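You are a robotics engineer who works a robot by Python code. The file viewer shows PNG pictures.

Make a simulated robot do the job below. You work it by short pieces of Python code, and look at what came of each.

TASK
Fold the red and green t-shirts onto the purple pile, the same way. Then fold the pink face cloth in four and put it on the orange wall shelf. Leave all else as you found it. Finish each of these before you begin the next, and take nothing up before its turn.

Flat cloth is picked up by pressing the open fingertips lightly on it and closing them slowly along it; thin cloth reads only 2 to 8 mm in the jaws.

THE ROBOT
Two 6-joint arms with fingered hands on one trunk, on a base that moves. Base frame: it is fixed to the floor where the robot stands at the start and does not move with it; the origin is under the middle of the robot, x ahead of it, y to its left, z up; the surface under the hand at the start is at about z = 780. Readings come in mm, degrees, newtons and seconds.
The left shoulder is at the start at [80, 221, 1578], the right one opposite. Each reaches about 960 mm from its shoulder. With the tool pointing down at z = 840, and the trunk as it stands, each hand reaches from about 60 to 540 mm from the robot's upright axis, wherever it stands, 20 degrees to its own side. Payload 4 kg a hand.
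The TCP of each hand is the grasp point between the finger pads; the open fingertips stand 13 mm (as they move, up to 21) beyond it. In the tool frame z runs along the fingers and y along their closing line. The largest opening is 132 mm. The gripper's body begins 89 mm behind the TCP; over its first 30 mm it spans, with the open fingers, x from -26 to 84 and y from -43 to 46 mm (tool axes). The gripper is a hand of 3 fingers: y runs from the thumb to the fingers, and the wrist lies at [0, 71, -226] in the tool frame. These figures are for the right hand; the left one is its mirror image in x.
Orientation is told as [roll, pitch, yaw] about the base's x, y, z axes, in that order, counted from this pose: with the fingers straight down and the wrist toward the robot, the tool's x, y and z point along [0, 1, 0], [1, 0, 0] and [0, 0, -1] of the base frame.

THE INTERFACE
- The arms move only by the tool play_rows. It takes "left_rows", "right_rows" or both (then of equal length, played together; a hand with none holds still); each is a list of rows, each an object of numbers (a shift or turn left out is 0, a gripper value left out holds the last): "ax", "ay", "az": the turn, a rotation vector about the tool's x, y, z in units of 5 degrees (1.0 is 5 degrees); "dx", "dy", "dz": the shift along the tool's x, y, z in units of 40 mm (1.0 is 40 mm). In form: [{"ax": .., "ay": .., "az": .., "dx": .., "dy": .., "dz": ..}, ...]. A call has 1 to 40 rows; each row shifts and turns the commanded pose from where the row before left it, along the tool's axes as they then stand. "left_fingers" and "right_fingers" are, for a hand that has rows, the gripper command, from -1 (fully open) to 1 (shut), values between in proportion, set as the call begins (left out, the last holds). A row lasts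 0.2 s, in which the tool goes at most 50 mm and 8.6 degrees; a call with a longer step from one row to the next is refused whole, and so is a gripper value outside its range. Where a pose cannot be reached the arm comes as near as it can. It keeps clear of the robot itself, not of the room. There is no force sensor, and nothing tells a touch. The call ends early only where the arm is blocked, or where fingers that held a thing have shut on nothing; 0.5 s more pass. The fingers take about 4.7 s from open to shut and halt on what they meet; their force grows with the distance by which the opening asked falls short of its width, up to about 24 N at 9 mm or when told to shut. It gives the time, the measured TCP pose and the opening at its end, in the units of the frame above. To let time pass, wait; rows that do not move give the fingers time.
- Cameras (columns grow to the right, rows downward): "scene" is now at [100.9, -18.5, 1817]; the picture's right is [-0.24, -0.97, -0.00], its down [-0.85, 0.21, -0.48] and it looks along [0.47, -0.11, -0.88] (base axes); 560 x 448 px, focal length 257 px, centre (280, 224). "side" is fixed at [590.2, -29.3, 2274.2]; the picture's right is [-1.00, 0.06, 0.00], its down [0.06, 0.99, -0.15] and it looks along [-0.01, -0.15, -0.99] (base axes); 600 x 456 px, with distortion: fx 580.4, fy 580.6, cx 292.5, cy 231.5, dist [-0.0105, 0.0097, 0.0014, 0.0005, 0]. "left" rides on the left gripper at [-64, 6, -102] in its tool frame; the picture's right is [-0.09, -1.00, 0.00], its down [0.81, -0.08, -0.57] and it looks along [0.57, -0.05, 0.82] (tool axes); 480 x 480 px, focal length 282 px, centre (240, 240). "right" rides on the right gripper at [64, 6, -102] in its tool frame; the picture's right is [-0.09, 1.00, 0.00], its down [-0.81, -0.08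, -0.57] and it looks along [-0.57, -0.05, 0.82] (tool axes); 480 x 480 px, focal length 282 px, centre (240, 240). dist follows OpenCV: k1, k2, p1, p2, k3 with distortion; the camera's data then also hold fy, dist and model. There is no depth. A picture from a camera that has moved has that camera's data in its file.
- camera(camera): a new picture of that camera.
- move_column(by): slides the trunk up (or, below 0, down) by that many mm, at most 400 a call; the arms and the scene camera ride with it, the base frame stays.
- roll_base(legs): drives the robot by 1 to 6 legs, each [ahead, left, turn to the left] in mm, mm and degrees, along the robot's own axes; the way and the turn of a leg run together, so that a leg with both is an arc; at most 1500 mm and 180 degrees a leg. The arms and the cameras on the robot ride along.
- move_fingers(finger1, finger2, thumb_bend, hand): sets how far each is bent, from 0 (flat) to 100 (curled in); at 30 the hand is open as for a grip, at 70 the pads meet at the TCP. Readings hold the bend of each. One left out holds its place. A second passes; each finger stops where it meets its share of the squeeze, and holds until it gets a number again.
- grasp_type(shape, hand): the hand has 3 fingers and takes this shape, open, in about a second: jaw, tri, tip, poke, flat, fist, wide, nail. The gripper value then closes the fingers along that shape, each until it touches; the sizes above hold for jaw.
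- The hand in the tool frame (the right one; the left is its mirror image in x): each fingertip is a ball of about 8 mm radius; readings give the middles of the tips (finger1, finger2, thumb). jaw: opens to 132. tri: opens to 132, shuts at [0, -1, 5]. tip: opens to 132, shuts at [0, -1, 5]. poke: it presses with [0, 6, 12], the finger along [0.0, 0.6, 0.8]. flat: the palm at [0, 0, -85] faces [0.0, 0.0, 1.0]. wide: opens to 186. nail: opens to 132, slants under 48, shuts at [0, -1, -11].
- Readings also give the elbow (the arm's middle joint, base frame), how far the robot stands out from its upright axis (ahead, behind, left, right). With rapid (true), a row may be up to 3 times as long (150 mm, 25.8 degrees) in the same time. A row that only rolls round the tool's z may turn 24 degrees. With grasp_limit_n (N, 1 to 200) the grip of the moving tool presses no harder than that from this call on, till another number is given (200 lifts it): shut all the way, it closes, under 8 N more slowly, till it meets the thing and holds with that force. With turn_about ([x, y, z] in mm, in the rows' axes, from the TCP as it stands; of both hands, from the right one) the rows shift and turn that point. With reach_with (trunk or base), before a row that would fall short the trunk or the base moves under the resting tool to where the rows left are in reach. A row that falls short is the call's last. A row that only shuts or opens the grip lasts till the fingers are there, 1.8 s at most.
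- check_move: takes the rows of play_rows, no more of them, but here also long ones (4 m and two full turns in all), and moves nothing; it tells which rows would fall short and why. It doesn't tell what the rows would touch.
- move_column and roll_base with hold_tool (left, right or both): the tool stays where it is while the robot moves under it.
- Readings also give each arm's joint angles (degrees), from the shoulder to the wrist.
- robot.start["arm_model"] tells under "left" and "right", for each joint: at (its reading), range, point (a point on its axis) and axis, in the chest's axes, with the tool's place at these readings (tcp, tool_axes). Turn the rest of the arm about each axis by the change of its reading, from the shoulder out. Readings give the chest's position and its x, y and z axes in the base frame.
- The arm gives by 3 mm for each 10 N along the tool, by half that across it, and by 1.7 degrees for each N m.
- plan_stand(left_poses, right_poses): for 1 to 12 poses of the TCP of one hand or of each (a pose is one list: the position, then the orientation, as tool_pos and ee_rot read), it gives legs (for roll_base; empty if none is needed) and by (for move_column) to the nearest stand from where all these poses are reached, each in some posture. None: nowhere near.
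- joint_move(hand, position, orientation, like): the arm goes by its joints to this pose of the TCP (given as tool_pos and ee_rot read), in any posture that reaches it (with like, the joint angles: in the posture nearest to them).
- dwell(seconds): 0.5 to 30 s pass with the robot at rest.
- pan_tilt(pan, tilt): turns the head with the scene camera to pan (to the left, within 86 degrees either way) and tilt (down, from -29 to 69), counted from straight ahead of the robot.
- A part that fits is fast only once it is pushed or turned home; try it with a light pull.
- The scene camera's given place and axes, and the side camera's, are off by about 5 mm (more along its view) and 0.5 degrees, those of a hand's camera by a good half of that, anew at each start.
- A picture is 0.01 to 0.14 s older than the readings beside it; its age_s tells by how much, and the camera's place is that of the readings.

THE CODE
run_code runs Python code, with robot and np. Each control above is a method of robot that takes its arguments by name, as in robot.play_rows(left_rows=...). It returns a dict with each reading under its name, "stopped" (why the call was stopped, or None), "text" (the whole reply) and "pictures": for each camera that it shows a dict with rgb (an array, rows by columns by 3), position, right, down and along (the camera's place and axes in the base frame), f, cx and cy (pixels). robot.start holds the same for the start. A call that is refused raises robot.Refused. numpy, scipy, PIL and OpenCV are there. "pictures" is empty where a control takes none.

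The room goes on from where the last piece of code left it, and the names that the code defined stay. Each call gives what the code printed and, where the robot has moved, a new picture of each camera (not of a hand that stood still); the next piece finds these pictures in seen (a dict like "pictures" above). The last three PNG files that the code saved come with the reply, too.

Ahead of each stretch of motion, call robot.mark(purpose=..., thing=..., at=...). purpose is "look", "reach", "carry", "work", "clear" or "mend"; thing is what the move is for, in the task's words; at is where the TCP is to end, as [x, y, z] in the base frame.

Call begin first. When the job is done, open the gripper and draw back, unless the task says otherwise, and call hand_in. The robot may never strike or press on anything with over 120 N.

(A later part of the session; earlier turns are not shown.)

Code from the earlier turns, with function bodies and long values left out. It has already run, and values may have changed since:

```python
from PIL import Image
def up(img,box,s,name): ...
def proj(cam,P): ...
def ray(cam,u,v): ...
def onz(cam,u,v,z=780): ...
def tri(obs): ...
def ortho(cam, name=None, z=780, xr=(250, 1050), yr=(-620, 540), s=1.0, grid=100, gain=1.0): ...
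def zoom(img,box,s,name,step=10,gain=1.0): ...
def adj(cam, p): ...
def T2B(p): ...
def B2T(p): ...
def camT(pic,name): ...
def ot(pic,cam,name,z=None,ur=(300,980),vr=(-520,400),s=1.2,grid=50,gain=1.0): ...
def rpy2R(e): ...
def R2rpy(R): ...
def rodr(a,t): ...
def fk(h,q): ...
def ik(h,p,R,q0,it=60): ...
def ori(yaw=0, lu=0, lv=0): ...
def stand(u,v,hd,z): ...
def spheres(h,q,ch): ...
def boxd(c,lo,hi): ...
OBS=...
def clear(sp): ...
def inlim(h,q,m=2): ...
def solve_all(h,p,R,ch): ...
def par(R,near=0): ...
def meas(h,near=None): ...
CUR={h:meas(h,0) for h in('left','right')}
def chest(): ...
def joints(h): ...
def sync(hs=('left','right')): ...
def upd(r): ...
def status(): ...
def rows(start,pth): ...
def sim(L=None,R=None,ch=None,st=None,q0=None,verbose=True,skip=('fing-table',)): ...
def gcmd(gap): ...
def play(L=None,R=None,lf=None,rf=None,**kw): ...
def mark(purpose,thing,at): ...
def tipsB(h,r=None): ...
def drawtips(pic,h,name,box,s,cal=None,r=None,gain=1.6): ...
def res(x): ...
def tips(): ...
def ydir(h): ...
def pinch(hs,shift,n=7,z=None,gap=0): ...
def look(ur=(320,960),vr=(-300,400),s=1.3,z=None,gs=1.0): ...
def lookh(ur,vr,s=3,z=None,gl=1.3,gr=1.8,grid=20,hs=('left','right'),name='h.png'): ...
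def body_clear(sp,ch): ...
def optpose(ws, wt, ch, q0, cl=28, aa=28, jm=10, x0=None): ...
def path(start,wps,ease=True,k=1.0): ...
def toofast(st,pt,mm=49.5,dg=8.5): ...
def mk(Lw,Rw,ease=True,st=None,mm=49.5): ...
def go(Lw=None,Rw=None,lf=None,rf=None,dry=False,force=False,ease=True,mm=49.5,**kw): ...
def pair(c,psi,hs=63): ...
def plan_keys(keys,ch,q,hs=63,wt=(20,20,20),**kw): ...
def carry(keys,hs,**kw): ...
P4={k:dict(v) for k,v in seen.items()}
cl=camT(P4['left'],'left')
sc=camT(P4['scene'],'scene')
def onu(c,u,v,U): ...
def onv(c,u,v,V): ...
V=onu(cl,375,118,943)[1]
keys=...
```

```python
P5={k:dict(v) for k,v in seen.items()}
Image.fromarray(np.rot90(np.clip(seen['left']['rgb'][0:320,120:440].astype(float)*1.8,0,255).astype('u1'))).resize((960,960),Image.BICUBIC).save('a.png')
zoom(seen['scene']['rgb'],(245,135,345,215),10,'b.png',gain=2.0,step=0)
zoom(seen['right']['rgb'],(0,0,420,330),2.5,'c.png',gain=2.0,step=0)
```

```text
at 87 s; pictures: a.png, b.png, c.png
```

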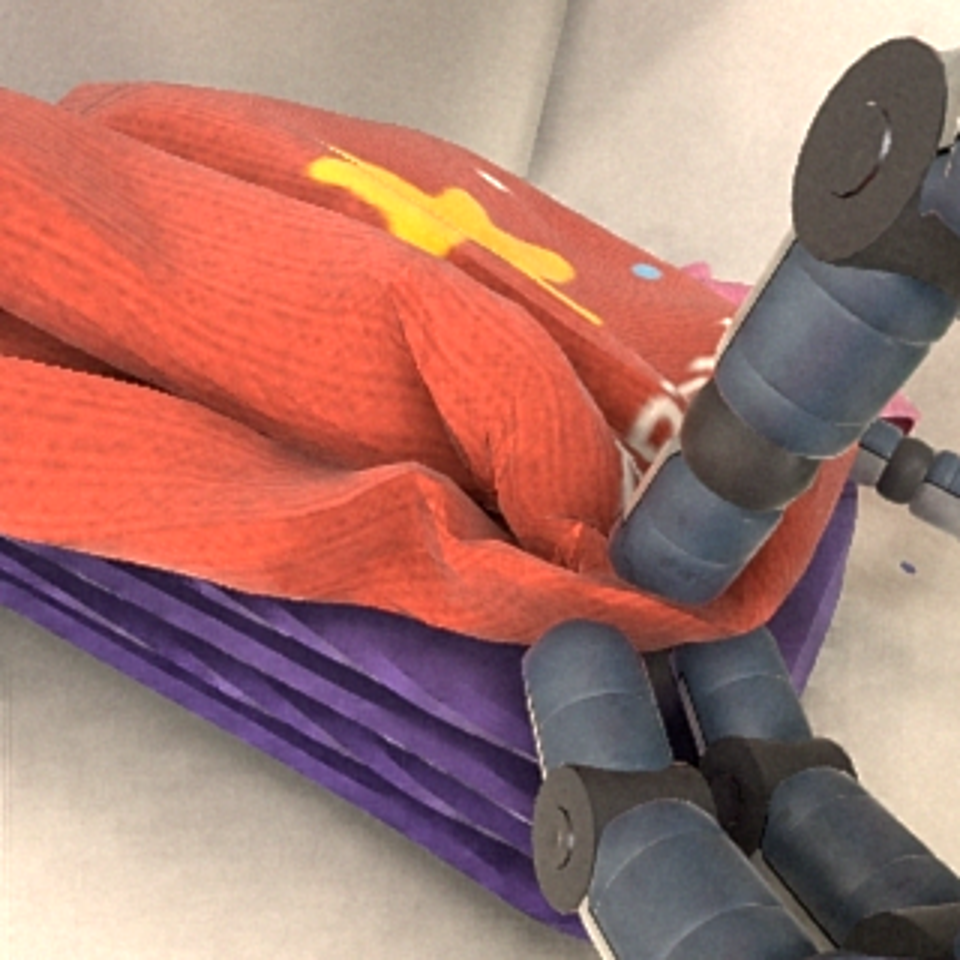

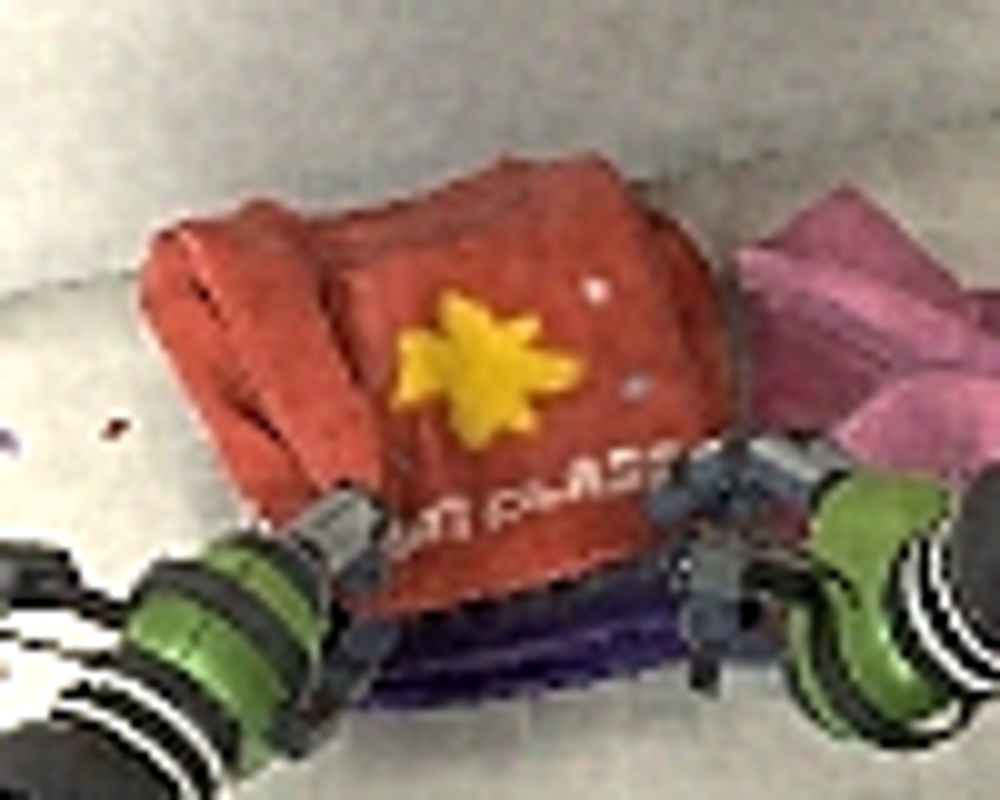

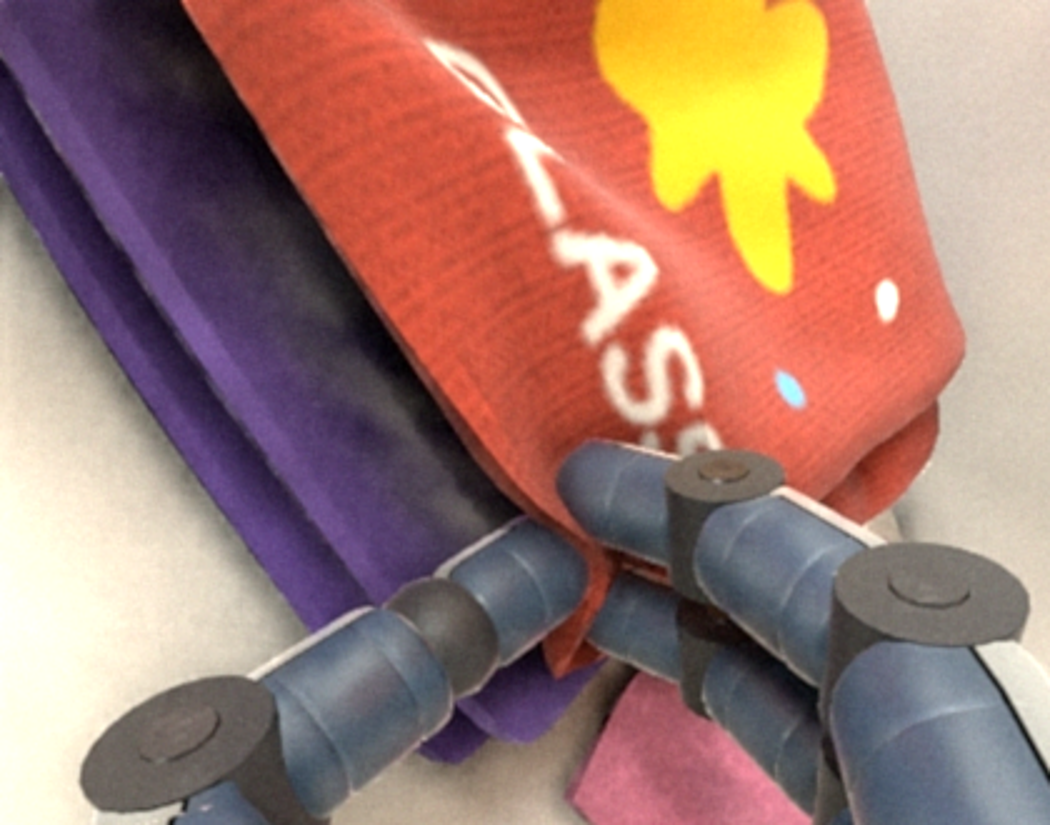

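```python
carry([(4,(714,-195,835),90,(132,38,-36),(-15,54,17))],65)
mark('clear','red t-shirt',[640,-195,880])
go([(4,[713,-128,835]),(3,[692,-108,838]),(5,[640,-50,880,132,30,-28])],[(4,[713,-261,835]),(3,[686,-270,839]),(5,[635,-285,890,-15,50,15])],lf=gcmd(28),rf=gcmd(28));status()
look(s=2,ur=(640,980),vr=(-380,-20),z=845)
```

```text
left step 5 mm 0.0 deg; ikerr 0.1; joint margin 43 (j3 row 3); clear (67, 'wrist-table', 3) dq 1.0 q end [-31.   7.  76. 121. -18.  55.]
right step 5 mm 0.0 deg; ikerr 0.0; joint margin 20 (j4 row 0); clear (69, 'palm-table', 3) dq 1.0 q end [ 21.   4.  95.  29. -95. -12.]
arm-arm (96, 'fing-cam', 0)
left step 24 mm 3.3 deg; ikerr 0.2; joint margin 41 (j2 row 11); clear (67, 'wrist-table', 0) dq 21.0 q end [-27.  -7. 106.  48. -27. 129.]
right step 20 mm 1.3 deg; ikerr 0.1; joint margin 4 (j4 row 11); clear (67, 'wrist-rwall', 10) dq 4.0 q end [  27.   -3.  114.   28. -111.  -12.]
arm-arm (98, 'fing-cam', 0)
left [640.8 -49.  878.2 131.8  29.8 -27.9] err [ 0.8  1.  -1.8 -0.2 -0.2  0.1] gap 28.1 q [-26.  -8. 106.  48. -27. 128.]
right [ 636.2 -284.6  889.7  -14.7   49.9   15.7] err [ 1.2  0.4 -0.3  0.3 -0.1  0.7] gap 28.5 q [  28.   -3.  114.   28. -112.  -12.]
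t 92.4 chest [ 121.   19. 1364.] base [118.  24.] 0.0
at 92 s; pictures: scene, right, left, side, o.png
```

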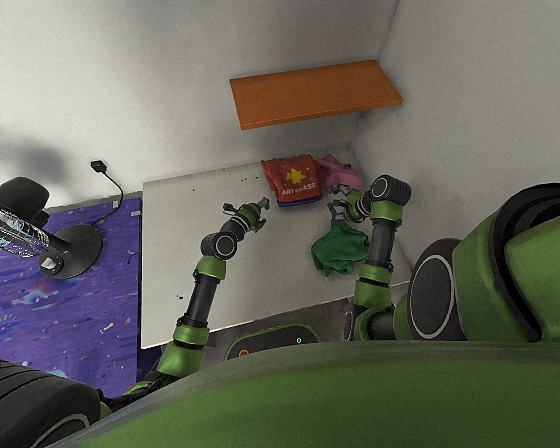

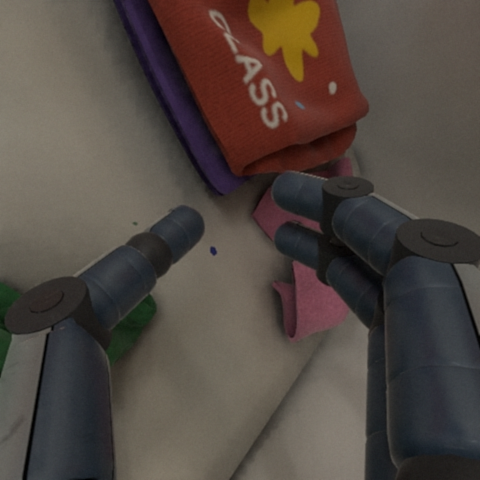

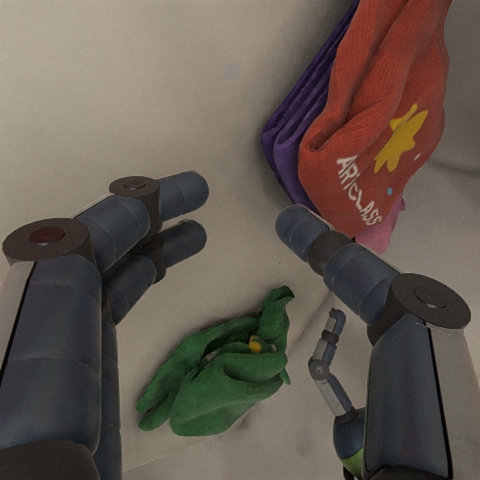

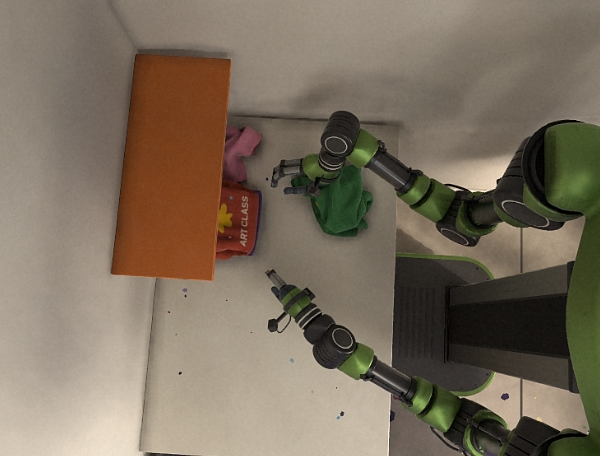

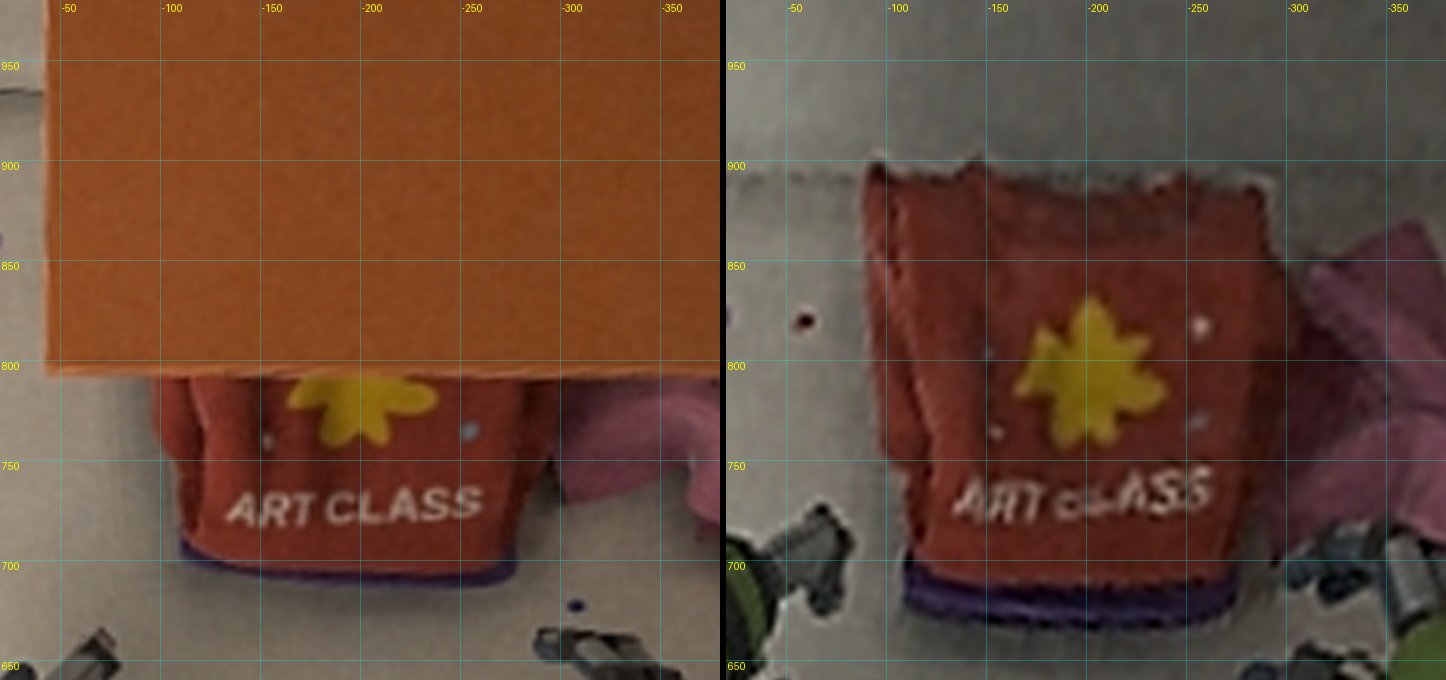

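```python
P6={k:dict(v) for k,v in seen.items()}
zoom(seen['left']['rgb'],(250,0,470,260),4,'a.png',gain=2.0,step=20)
zoom(seen['scene']['rgb'],(250,140,370,215),10,'b.png',gain=2.2,step=10)
zoom(seen['right']['rgb'],(110,0,390,240),4,'c.png',gain=2.6,step=20)
```

```text
at 92 s; pictures: a.png, b.png, c.png
```

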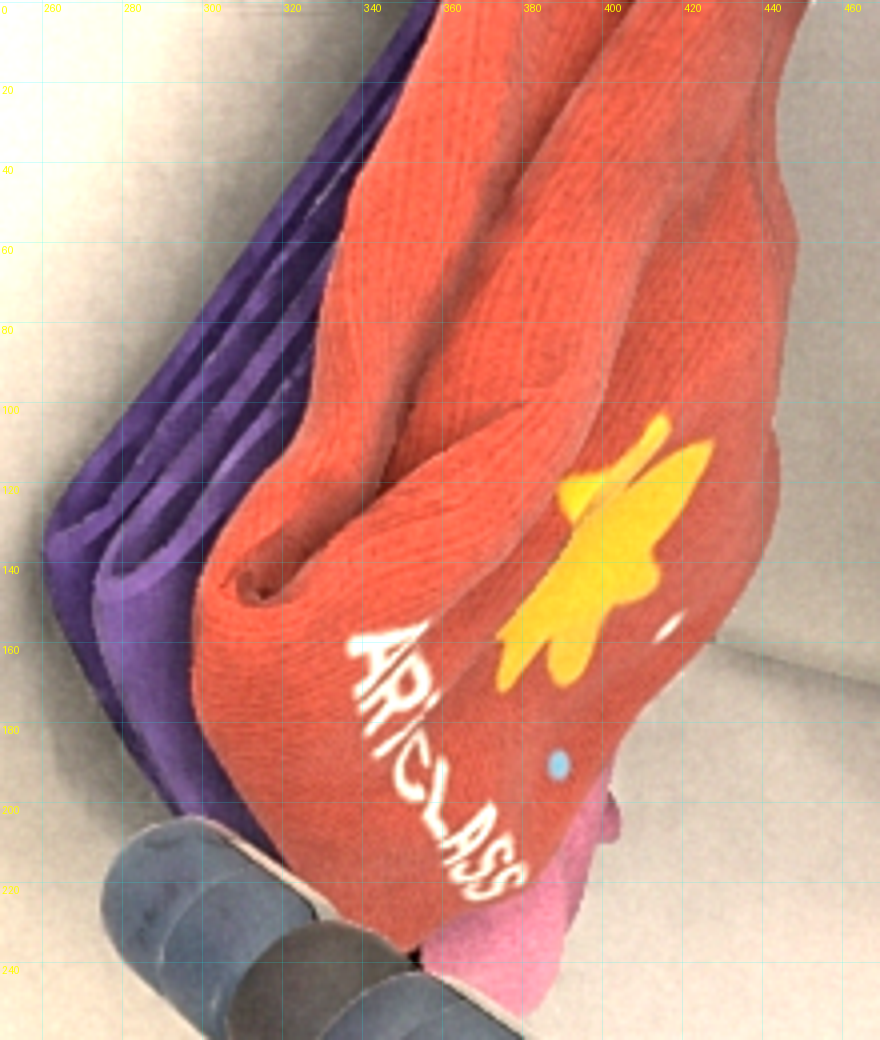

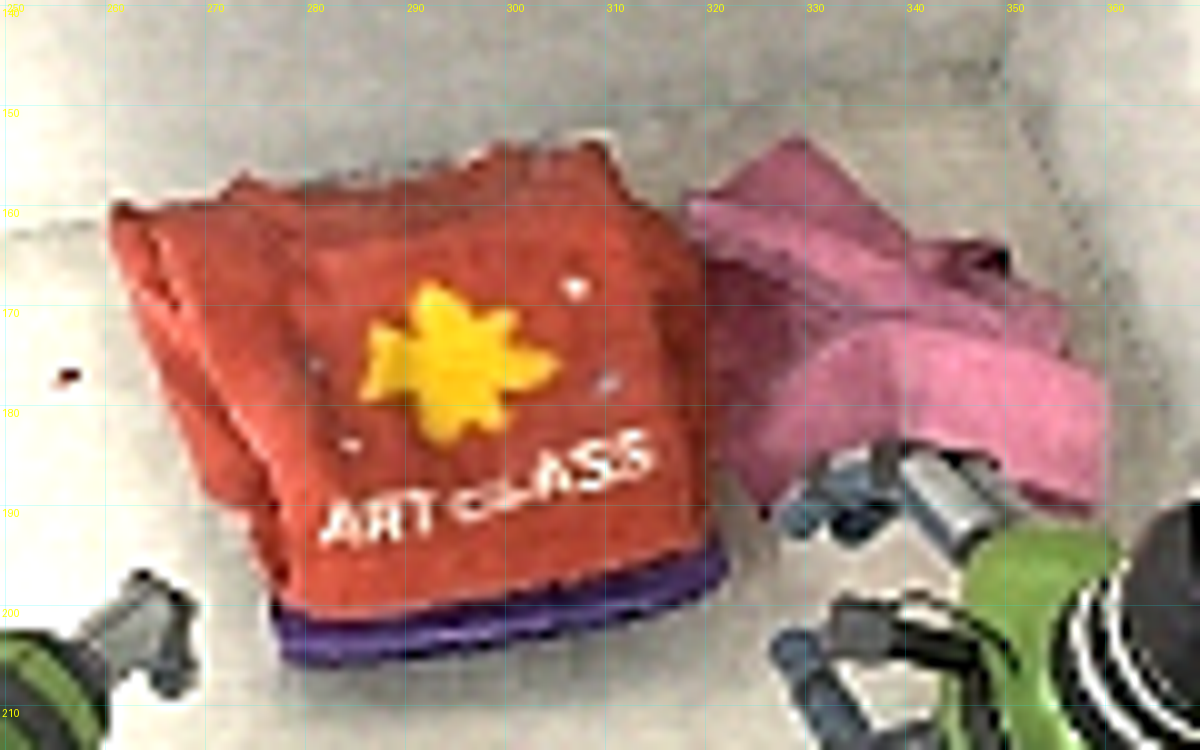

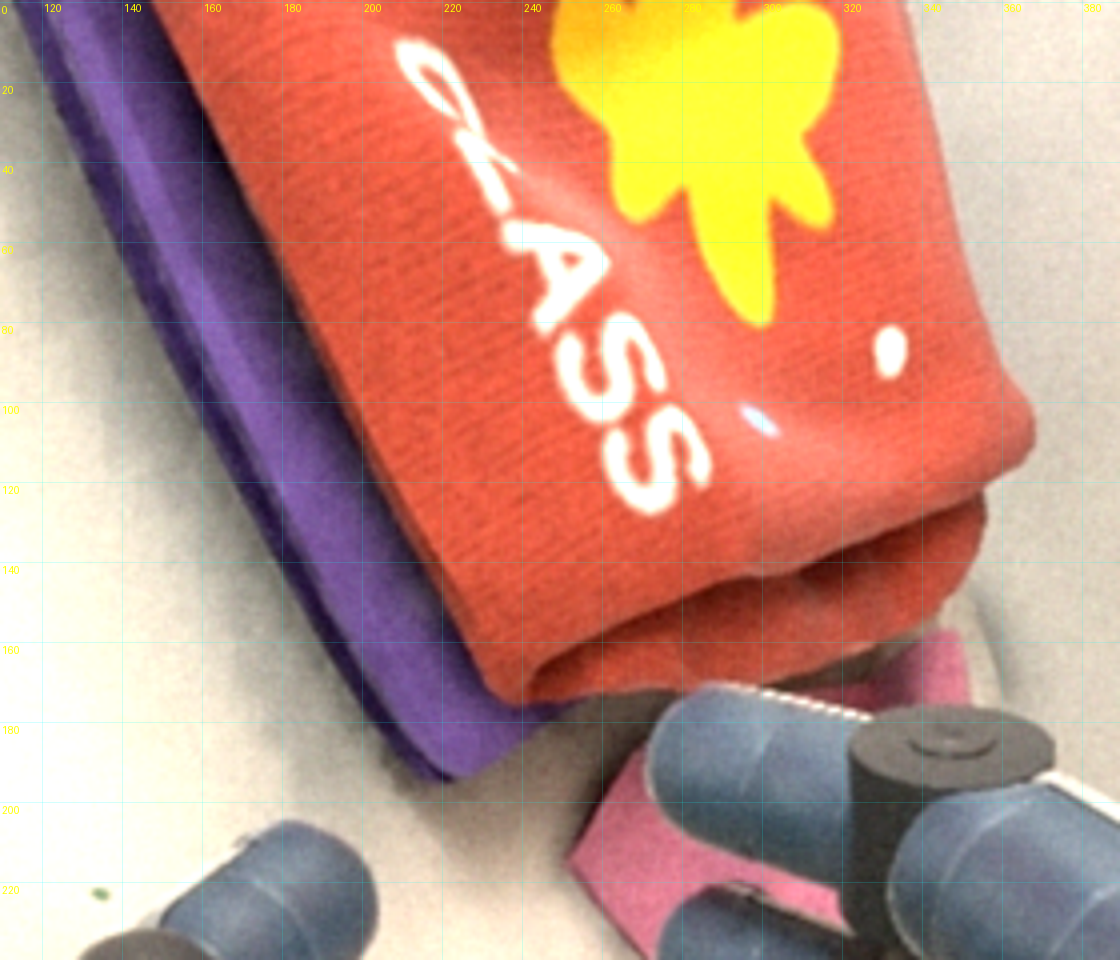

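```python
cr=camT(P6['right'],'right');cl=camT(P6['left'],'left');sc=camT(P6['scene'],'scene');sd=camT(P6['side'],'side')
print('blue',tri([(cl,389,191),(cr,299,104),(sc,309.3,177.7)]))
print('white',tri([(cl,417,156),(cr,332,87),(sc,306,168.3)]))
print('sun tip',tri([(cl,391,171),(cr,300,80),(sc,304,175.7)]))
print('sun top',tri([(cl,427,109.5),(sc,291.5,167.7)]),'A',tri([(cl,337,160),(sc,280.5,193.5)]))
print('corner',tri([(cl,352,237),(cr,236,175),(sc,319.5,193.5)]))
print('right bulge',tri([(cr,350,142),(sc,319,166)]),tri([(cr,305,169),(sc,321.5,181)]))
print('left bulge',tri([(cl,326,105),(sc,269,189)]),tri([(cl,350,20),(sc,263.5,174)]))
print('ridge',tri([(cl,397,97),(sc,274,181)]))
print('purple corners',tri([(cl,260,135),(sc,277,206)]),tri([(cr,222,195),(sc,321,199)]))
```

```text
blue (array([ 764.5, -250.8,  851.6]), [array([-0. , -0.8]), array([ 1.3, -1.4]), array([0.3, 0.3])])
white (array([ 808.7, -250.4,  855.5]), [array([-0.5, -0.3]), array([ 0.6, -1.2]), array([0.2, 0. ])])
sun tip (array([ 779.6, -235.4,  848.5]), [array([ 1.7, -1.6]), array([-0. , -0.9]), array([0.4, 0.5])])
sun top (array([ 821. , -195.9,  859.3]), [array([ 0.5, -0.4]), array([0.1, 0.1])]) A (array([ 720.5, -128.7,  852.4]), [array([ 1. , -0.6]), array([0.1, 0.2])])
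corner (array([ 702.7, -273.4,  832.9]), [array([-7. ,  2.2]), array([ 8.1, -5. ]), array([ 0.2, -0.4])])
right bulge (array([ 807.9, -299.3,  855.5]), [array([1.3, 1.4]), array([-0.4,  0.2])]) (array([ 744.4, -293. ,  848. ]), [array([-1.7, -1.6]), array([ 0.4, -0.2])])
left bulge (array([742.7, -93.9, 848.1]), [array([12.4, -9.8]), array([0.8, 2.3])]) (array([823.9, -96.5, 822.4]), [array([ 23.1, -26.8]), array([2.5, 4.2])])
ridge (array([ 765.7, -116. ,  870.8]), [array([ 2. , -1.8]), array([0.2, 0.3])])
purple corners (array([ 712.9, -113.5,  788.7]), [array([-1.2,  0.7]), array([-0. , -0.3])]) (array([ 702.7, -285.2,  793.2]), [array([-2.6, -0.1]), array([ 0.2, -0.5])])
at 92 s; pictures: none, as the robot has not moved
```

```python
ch=chest();q0={h:joints(h) for h in CUR}
for vl,vr in((-72,-318),(-108,-283)):
    W,q,c,x=optpose({'left':[818,vl,836,178,0,-35],'right':[795,vr,846,-178,0,12]},{'left':[0,0,0,5,5,15],'right':[0,0,0,8,8,10]},ch,{'left':np.array([-20,20,80,50,-60,140.]),'right':np.array([10,20,80,0,-60,160.])},cl=20,jm=6)
    print(W,q,c)
```

```text
{'left': array([818. , -72. , 836. , 175.4,   0.4, -54.9]), 'right': array([ 795. , -318. ,  846. , -178. ,    4.2,   12.8])} {'left': array([-13.1,  33.3,  44.1,  66.1, -32.6, 166.1]), 'right': array([ 18.5,  25.2,  74. ,  26.9, -61.3, 159.4])} 0.011406715543283652
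{'left': array([ 818. , -108. ,  836. ,  175.7,    0.2,  -54.7]), 'right': array([ 795. , -283. ,  846. , -178. ,    3.8,   12.7])} {'left': array([-16.6,  36.1,  39.4,  66.9, -28.8, 166.1]), 'right': array([ 14.8,  23.8,  76.4,  24. , -60.9, 163.7])} 0.008633695278655698
at 92 s; pictures: none, as the robot has not moved
```

```python
Lw=[(8,[700,-35,880,150,18,-42]),(8,[790,-50,855,170,4,-54]),(5,[818,-68,839,175,0,-55])]
Rw=[(6,[650,-290,890,-65,35,10]),(6,[690,-305,880,-120,18,8]),(5,[770,-320,866,-165,9,11]),(4,[795,-320,849,-178,5,13])]
if go(Lw,Rw,dry=True):
    mark('reach','red t-shirt',[818,-68,839]);go(Lw,Rw,lf=gcmd(88),rf=gcmd(48));status()
```

```text
left step 10 mm 3.6 deg; ikerr 0.1; joint margin 4 (j5 row 24); clear (46, 'cam-table', 27) dq 3.0 q end [-13.  33.  45.  66. -34. 166.]
right step 14 mm 8.4 deg; ikerr 0.1; joint margin -2 (j4 row 4); clear (20, 'wrist-shelf', 28) dq 9.0 q end [ 19.  25.  75.  28. -61. 159.]
arm-arm (187, 'fing-cam', 0)
at 92 s; pictures: none, as the robot has not moved
```

```python
Rw=[(6,[655,-290,885,-62,45,8]),(6,[695,-305,876,-118,24,6]),(5,[770,-320,864,-165,10,10]),(4,[795,-320,849,-178,5,13])]
if go(Lw,Rw,dry=True):
    mark('reach','red t-shirt',[818,-68,839]);go(Lw,Rw,lf=gcmd(88),rf=gcmd(48));status()
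```

```text
left step 10 mm 3.6 deg; ikerr 0.1; joint margin 4 (j5 row 24); clear (46, 'cam-table', 27) dq 3.0 q end [-13.  33.  45.  66. -34. 166.]
right step 13 mm 8.4 deg; ikerr 0.2; joint margin 3 (j4 row 2); clear (20, 'wrist-shelf', 28) dq 8.0 q end [ 19.  25.  75.  28. -61. 159.]
arm-arm (187, 'fing-cam', 0)
left step 10 mm 3.6 deg; ikerr 0.1; joint margin 4 (j5 row 24); clear (46, 'cam-table', 27) dq 3.0 q end [-13.  33.  45.  66. -34. 166.]
right step 13 mm 8.4 deg; ikerr 0.2; joint margin 3 (j4 row 2); clear (20, 'wrist-shelf', 28) dq 8.0 q end [ 19.  25.  75.  28. -61. 159.]
arm-arm (187, 'fing-cam', 0)
left [819.1 -66.7 836.6 175.1   0.3 -54.8] err [ 1.1  1.3 -2.4  0.1  0.3  0.2] gap 88.4 q [-12.  32.  47.  65. -34. 168.]
right [ 796.4 -319.8  847.5 -177.6    4.8   13.2] err [ 1.4  0.2 -1.5  0.4 -0.2  0.2] gap 47.4 q [ 19.  24.  76.  28. -62. 159.]
t 99.3 chest [ 124.   19. 1364.] base [118.  24.] 0.0
at 99 s; pictures: scene, right, left, side
```

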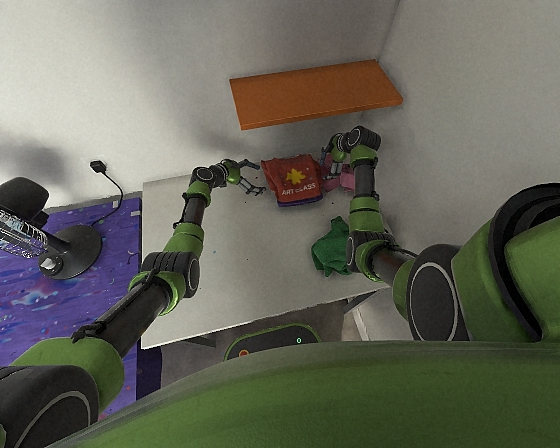

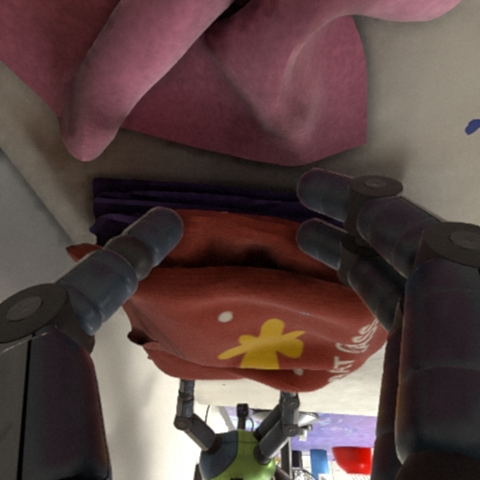

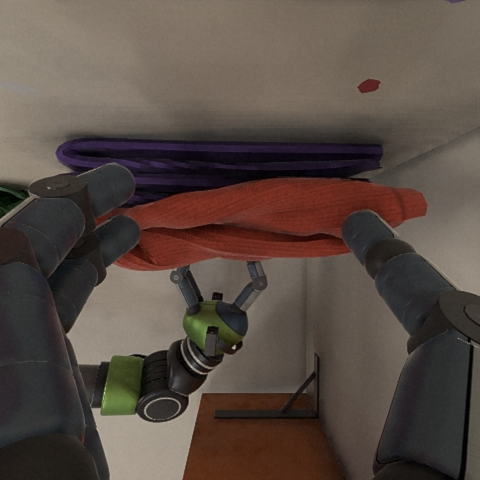

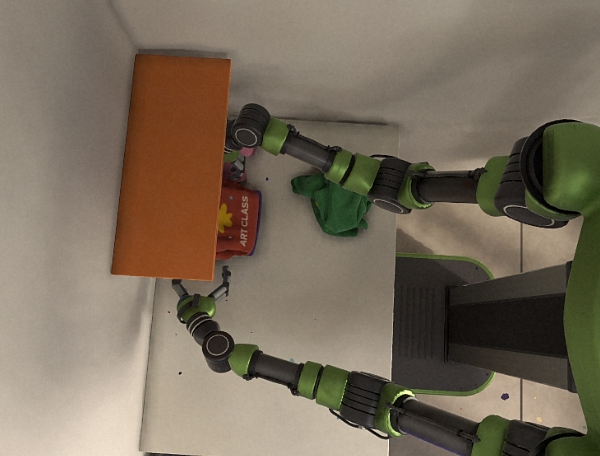

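```python
P7={k:dict(v) for k,v in seen.items()}
cr=camT(P7['right'],'right');cl=camT(P7['left'],'left');sc=camT(P7['scene'],'scene')
for p in[(280,180),(280,205),(280,228),(170,200),(170,222),(360,184),(360,210),(427,205)]:print('L',p,onv(cl,*p,-96))
for p in[(60,155),(382,148),(382,168),(220,140)]:print('Lp',p,onv(cl,*p,-112))
print('R camera',cr['position'])
for p in[(240,213),(240,232),(240,262),(185,212),(300,222),(68,250)]:print('R',p,onv(cr,*p,-300),onv(cr,*p,-292))
for p in[(95,180),(240,185),(240,205),(92,228)]:print('Rp',p,onv(cr,*p,-284))
print('tips',B2T(tipsB('left')),B2T(tipsB('right')))
print('pink tip',tri([(cr,85,158),(camT(P6['scene'],'scene'),317.5,159.5)]))
print('bracket',[onv(cl,*p,-410) for p in[(215,414),(317,353),(283,412),(314,374),(317,414)]])
```

```text
L (280, 180) [840.  -96.  811.3]
L (280, 205) [840.  -96.  824.4]
L (280, 228) [840.  -96.  836.5]
L (170, 200) [782.2 -96.  821.9]
L (170, 222) [782.2 -96.  833.5]
L (360, 184) [882.2 -96.  813.2]
L (360, 210) [882.2 -96.  827. ]
L (427, 205) [917.7 -96.  824.2]
Lp (60, 155) [ 714.5 -112.   793.8]
Lp (382, 148) [ 902. -112.  789.]
Lp (382, 168) [ 902.  -112.   800.7]
Lp (220, 140) [ 807.3 -112.   784.7]
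R camera [ 784.8 -404.   929.8]
R (240, 213) [ 799.4 -300.   818.2] [ 800.5 -292.   809.6]
R (240, 232) [ 798.4 -300.   832.3] [ 799.4 -292.   824.8]
R (240, 262) [ 797.  -300.   851.3] [ 797.9 -292.   845.3]
R (185, 212) [ 830.  -300.   817.5] [ 833.5 -292.   808.9]
R (300, 222) [ 767.8 -300.   824.9] [ 766.5 -292.   816.8]
R (68, 250) [ 884.7 -300.   845.9] [ 892.4 -292.   839.4]
Rp (95, 180) [ 912.7 -284.   765.5]
Rp (240, 185) [ 803.7 -284.   772.7]
Rp (240, 205) [ 802.2 -284.   793.5]
Rp (92, 228) [ 893.2 -284.   815. ]
tips [[768.1 -62.1 819.9]
 [765.8 -75.3 840. ]
 [872.2 -72.1 837.3]] [[ 764.9 -332.   837.3]
 [ 763.7 -308.2  842.2]
 [ 829.4 -318.1  846.4]]
pink tip (array([ 882.6, -326.1,  804.1]), [array([-1.4,  0.6]), array([0. , 0.2])])
bracket [array([ 780.4, -410. , 1128.9]), array([ 947.8, -410. , 1028.9]), array([ 892.1, -410. , 1125.8]), array([ 943. , -410. , 1063.4]), array([ 948. , -410. , 1129.2])]
at 99 s; pictures: none, as the robot has not moved
```

```python
mark('work','red t-shirt',[818,-105,838])
go([(3,[818,-74,832]),(6,[818,-106,838]),(1,[818,-106,838])],[(3,[797,-319,832,-172,5,13]),(6,[797,-285,838]),(1,[797,-285,838])]);status()
mark('clear','red t-shirt',[700,-40,900])
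go([(3,[818,-75,840]),(4,[770,-40,865,168,4,-50]),(5,[660,-40,915,150,8,-30])],[(3,[797,-315,840]),(4,[745,-320,872,-165,8,10]),(5,[620,-300,915,-150,8,5])],lf=gcmd(60),rf=gcmd(48));status()
look(s=2,ur=(640,980),vr=(-380,-20),z=835)
```

```text
left step 7 mm 0.0 deg; ikerr 0.1; joint margin 6 (j5 row 0); clear (39, 'cam-table', 2) dq 1.0 q end [-16.  35.  41.  67. -30. 166.]
right step 8 mm 2.9 deg; ikerr 0.1; joint margin 15 (j5 row 0); clear (23, 'wrist-shelf', 0) dq 4.0 q end [ 16.  23.  75.  30. -60. 155.]
arm-arm (197, 'fing-palm', 8)
left [ 819.2 -103.2  836.2  175.     0.2  -54.8] err [ 1.2  2.8 -1.8  0.   0.2  0.2] gap 88.4 q [-16.  34.  42.  66. -30. 167.]
right [ 798.8 -284.3  837.4 -171.8    4.6   13.3] err [ 1.8  0.7 -0.6  0.2 -0.4  0.3] gap 47.7 q [ 16.  24.  75.  30. -61. 155.]
t 101.4 chest [ 123.   19. 1364.] base [118.  24.] 0.0
left step 32 mm 7.7 deg; ikerr 0.0; joint margin -3 (j5 row 9); clear (45, 'cam-table', 0) dq 10.0 q end [-21.   4. 107.  28. -52. 175.]
right step 35 mm 4.2 deg; ikerr 0.2; joint margin 18 (j5 row 0); clear (26, 'wrist-shelf', 2) dq 7.0 q end [ 25.   1. 118.  39. -87. 135.]
arm-arm (210, 'fing-palm', 0)
Traceback (most recent call last):
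  File "code53", line 5, in <module>
    go([(3,[818,-75,840]),(4,[770,-40,865,168,4,-50]),(5,[660,-40,915,150,8,-30])],[(3,[797,-315,840]),(4,[745,-320,872,-165,8,10]),(5,[620,-300,915,-150,8,5])],lf=gcmd(60),rf=gcmd(48));status()
    ~~^^^^^^^^^^^^^^^^^^^^^^^^^^^^^^^^^^^^^^^^^^^^^^^^^^^^^^^^^^^^^^^^^^^^^^^^^^^^^^^^^^^^^^^^^^^^^^^^^^^^^^^^^^^^^^^^^^^^^^^^^^^^^^^^^^^^^^^^^^^^^^^^^^^^^^^^^^^^^^^^^^^^^^^^^^^^^^^^^^^
  File "code33", line 26, in go
    if not ok and not force: raise Exception('plan not ok')
                             ^^^^^^^^^^^^^^^^^^^^^^^^^^^^^^
Exception: plan not ok
at 101 s; pictures: scene, right, left, side
```

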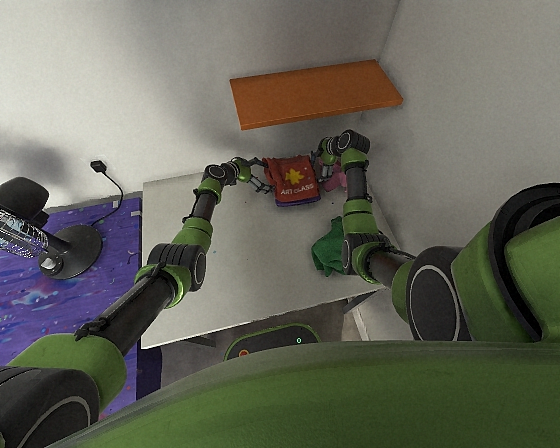

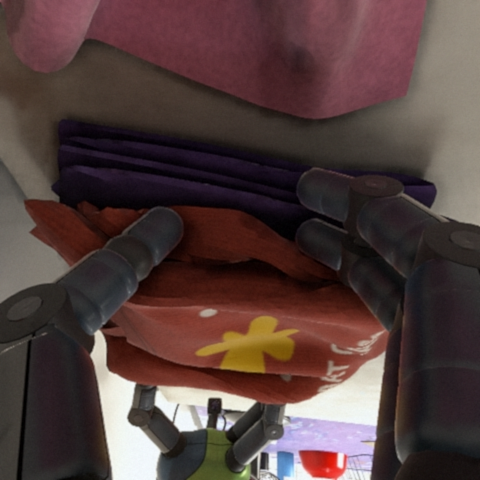

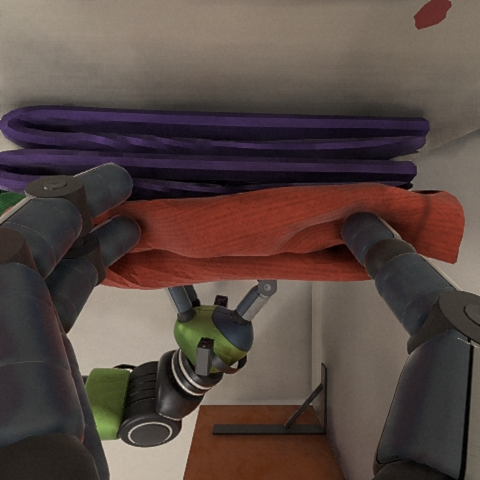

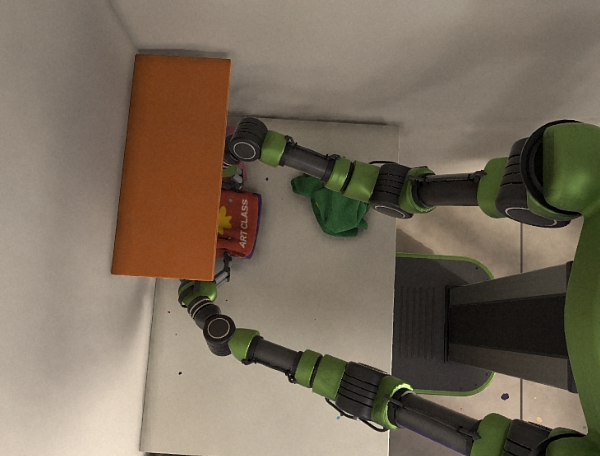

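```python
go([(3,[818,-75,840]),(4,[770,-45,868,160,4,-48]),(6,[620,-70,935,128,8,-25])],[(3,[797,-315,840]),(4,[745,-320,872,-165,8,10]),(6,[600,-325,940,-140,8,0])],lf=gcmd(45),rf=gcmd(45));status()
look(s=2,ur=(640,980),vr=(-380,-20),z=835)
P8={k:dict(robot.camera(camera=k)['pictures'][k]) for k in('left','right','scene','side')}
```

```text
left step 32 mm 8.0 deg; ikerr 0.2; joint margin 4 (j5 row 3); clear (45, 'cam-table', 0) dq 8.0 q end [-26.   4. 112.  34. -60. 156.]
right step 31 mm 5.4 deg; ikerr 0.1; joint margin 18 (j4 row 14); clear (26, 'wrist-shelf', 3) dq 6.0 q end [ 29.   3. 122.  41. -97. 125.]
arm-arm (200, 'fing-fing', 14)
STOPPED: stopped in row 5 (left hand): the held thing left the tool; the commanded pose is now the measured one
t: 103.2
left_tool_pos: [799.2, -161.8, 842.0]
left_ee_rot: [53.9, 6.0, 169.3]
left_finger_gap: 44.0
left_shape: jaw
left_bend: [57.0, 56.0, 57.0]
left_fingertips: [[-12.1, 30.1, 5.1], [12.7, 29.4, 4.9], [0.6, -30.7, 4.3]]
left_joint angles: [-12.2, 29.7, 0.0, 51.8, 63.0, -35.0, 168.0]
left_elbow: [433.0, 143.0, 1057.0]
right_tool_pos: [747.3, -410.8, 843.2]
right_ee_rot: [-11.9, 7.2, -178.9]
right_finger_gap: 44.4
right_shape: jaw
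right_bend: [57.0, 57.0, 56.0]
right_fingertips: [[11.5, 30.1, 5.4], [-11.5, 29.5, 3.7], [-0.2, -31.0, 4.2]]
right_joint angles: [19.4, 23.6, 0.0, 76.1, 32.5, -62.6
left [813.  -63.2 842.  173.2   0.6 -54.1] err [193.    6.8 -93.   45.2  -7.4 -29.1] gap 44.0 q [-12.  30.  52.  63. -35. 168.]
right [ 791.8 -316.7  843.2 -171.1    5.3   12.8] err [191.8   8.3 -96.8 -31.1  -2.7  12.8] gap 44.4 q [ 19.  24.  76.  32. -63. 151.]
t 103.2 chest [ 124.   19. 1364.] base [118.  24.] 0.0
left [813.  -63.2 842.  173.2   0.6 -54.1] err [0. 0. 0. 0. 0. 0.] gap 44.0 q [-12.  30.  52.  63. -35. 168.]
right [ 791.8 -316.7  843.2 -171.1    5.3   12.8] err [0. 0. 0. 0. 0. 0.] gap 44.4 q [ 19.  24.  76.  32. -63. 151.]
t 103.2 chest [ 124.   19. 1364.] base [118.  24.] 0.0
at 103 s; pictures: scene, right, left, side, o.png
```

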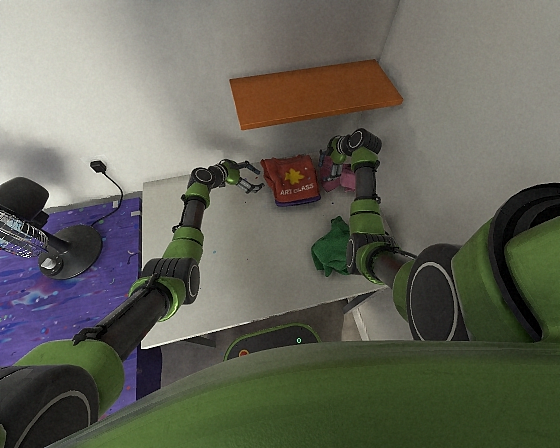

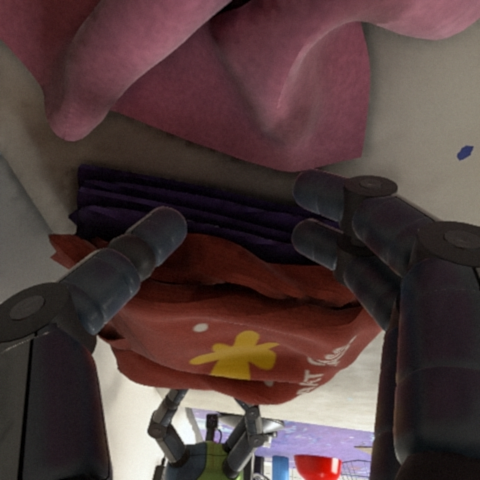

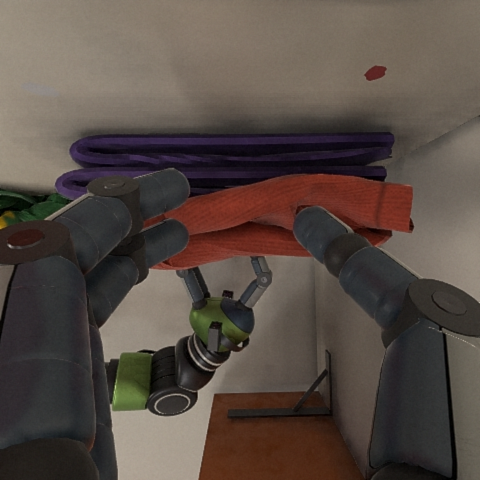

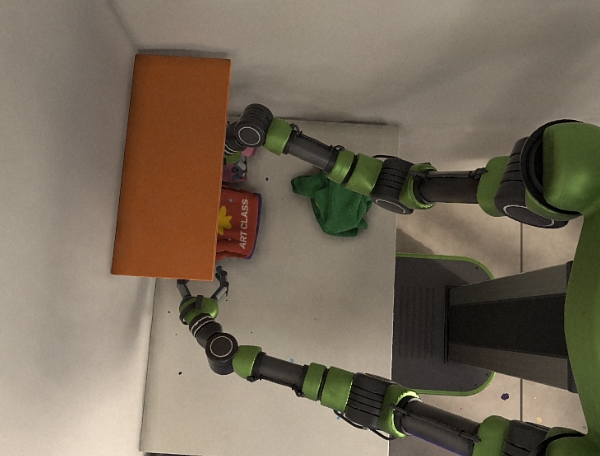

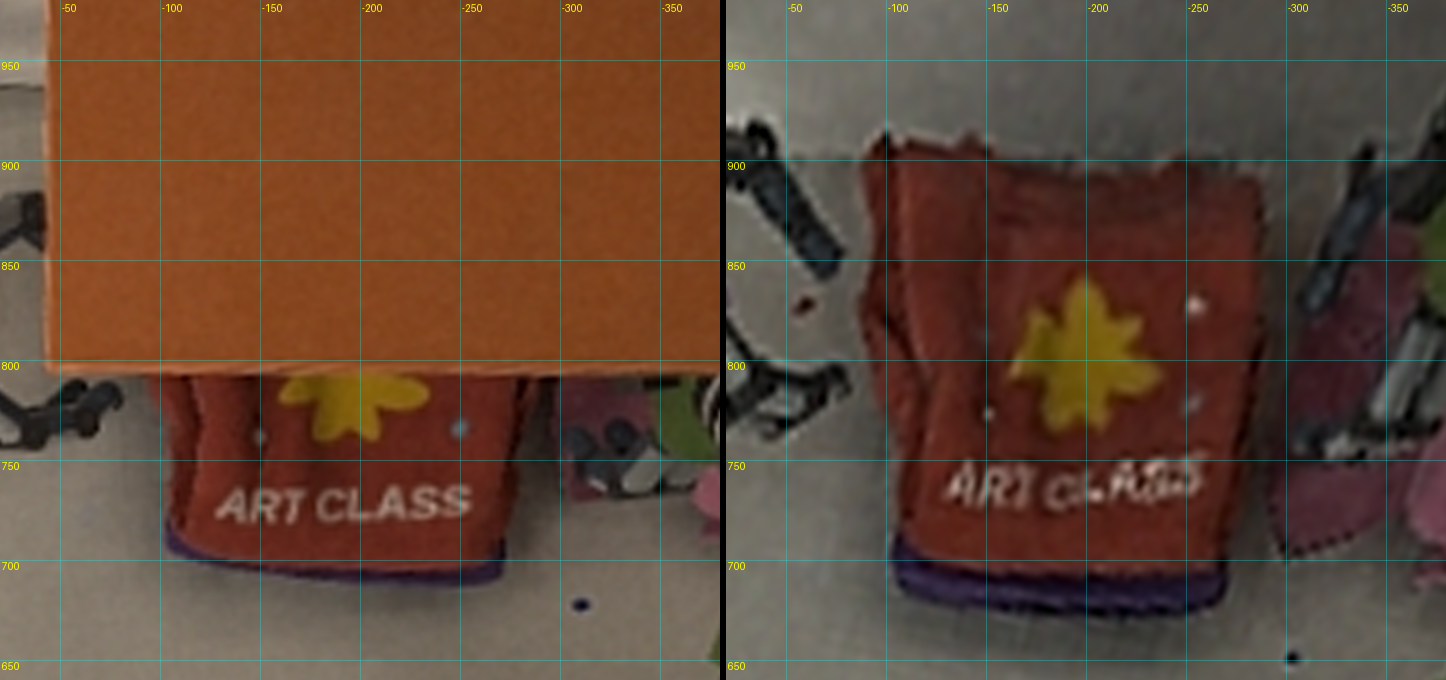

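```python
mark('mend','red t-shirt',[842,-110,838])
go([(3,[842,-70,833,173,0,-54]),(6,[842,-112,838]),(1,[842,-112,838]),(4,[842,-70,842])],None);status()
mark('reach','green t-shirt',[600,-325,940])
go([(5,[770,-45,872,158,4,-48]),(6,[620,-70,935,128,8,-25])],[(5,[745,-320,875,-163,8,10]),(6,[600,-325,940,-140,8,0])]);status()
look(s=2,ur=(640,980),vr=(-380,-20),z=835)
P8={k:dict(robot.camera(camera=k)['pictures'][k]) for k in('left','right','scene','side')}
```

```text
left step 15 mm 0.3 deg; ikerr 0.2; joint margin 8 (j5 row 0); clear (42, 'cam-table', 2) dq 9.0 q end [-12.  40.  34.  73. -33. 156.]
arm-arm (225, 'fing-palm', 8)
left [842.8 -70.2 841.2 172.9  -0.4 -54.2] err [ 0.8 -0.2 -0.8 -0.1 -0.4 -0.2] gap 44.8 q [-12.  39.  36.  72. -33. 157.]
right [ 791.8 -317.1  843.3 -171.1    5.3   12.8] err [ 0.  -0.4  0.1  0.   0.   0. ] gap 44.4 q [ 20.  24.  76.  32. -63. 151.]
t 106.5 chest [ 124.   19. 1364.] base [118.  24.] 0.0
left step 34 mm 8.2 deg; ikerr 0.2; joint margin 11 (j5 row 2); clear (53, 'cam-table', 0) dq 9.0 q end [-26.   4. 112.  34. -60. 156.]
right step 33 mm 5.4 deg; ikerr 0.2; joint margin 18 (j4 row 11); clear (28, 'wrist-shelf', 0) dq 7.0 q end [ 28.   3. 122.  41. -97. 125.]
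arm-arm (200, 'fing-fing', 11)
left [620.5 -70.  934.6 128.2   7.8 -25. ] err [ 0.5 -0.  -0.4  0.2 -0.2 -0. ] gap 44.8 q [-26.   4. 112.  34. -60. 156.]
right [ 599.8 -324.8  939.5 -140.3    8.     0.1] err [-0.2  0.2 -0.5 -0.3 -0.   0.1] gap 44.4 q [ 28.   2. 123.  41. -97. 126.]
t 110.0 chest [ 122.   19. 1364.] base [118.  24.] 0.0
at 110 s; pictures: scene, right, left, side, o.png
```

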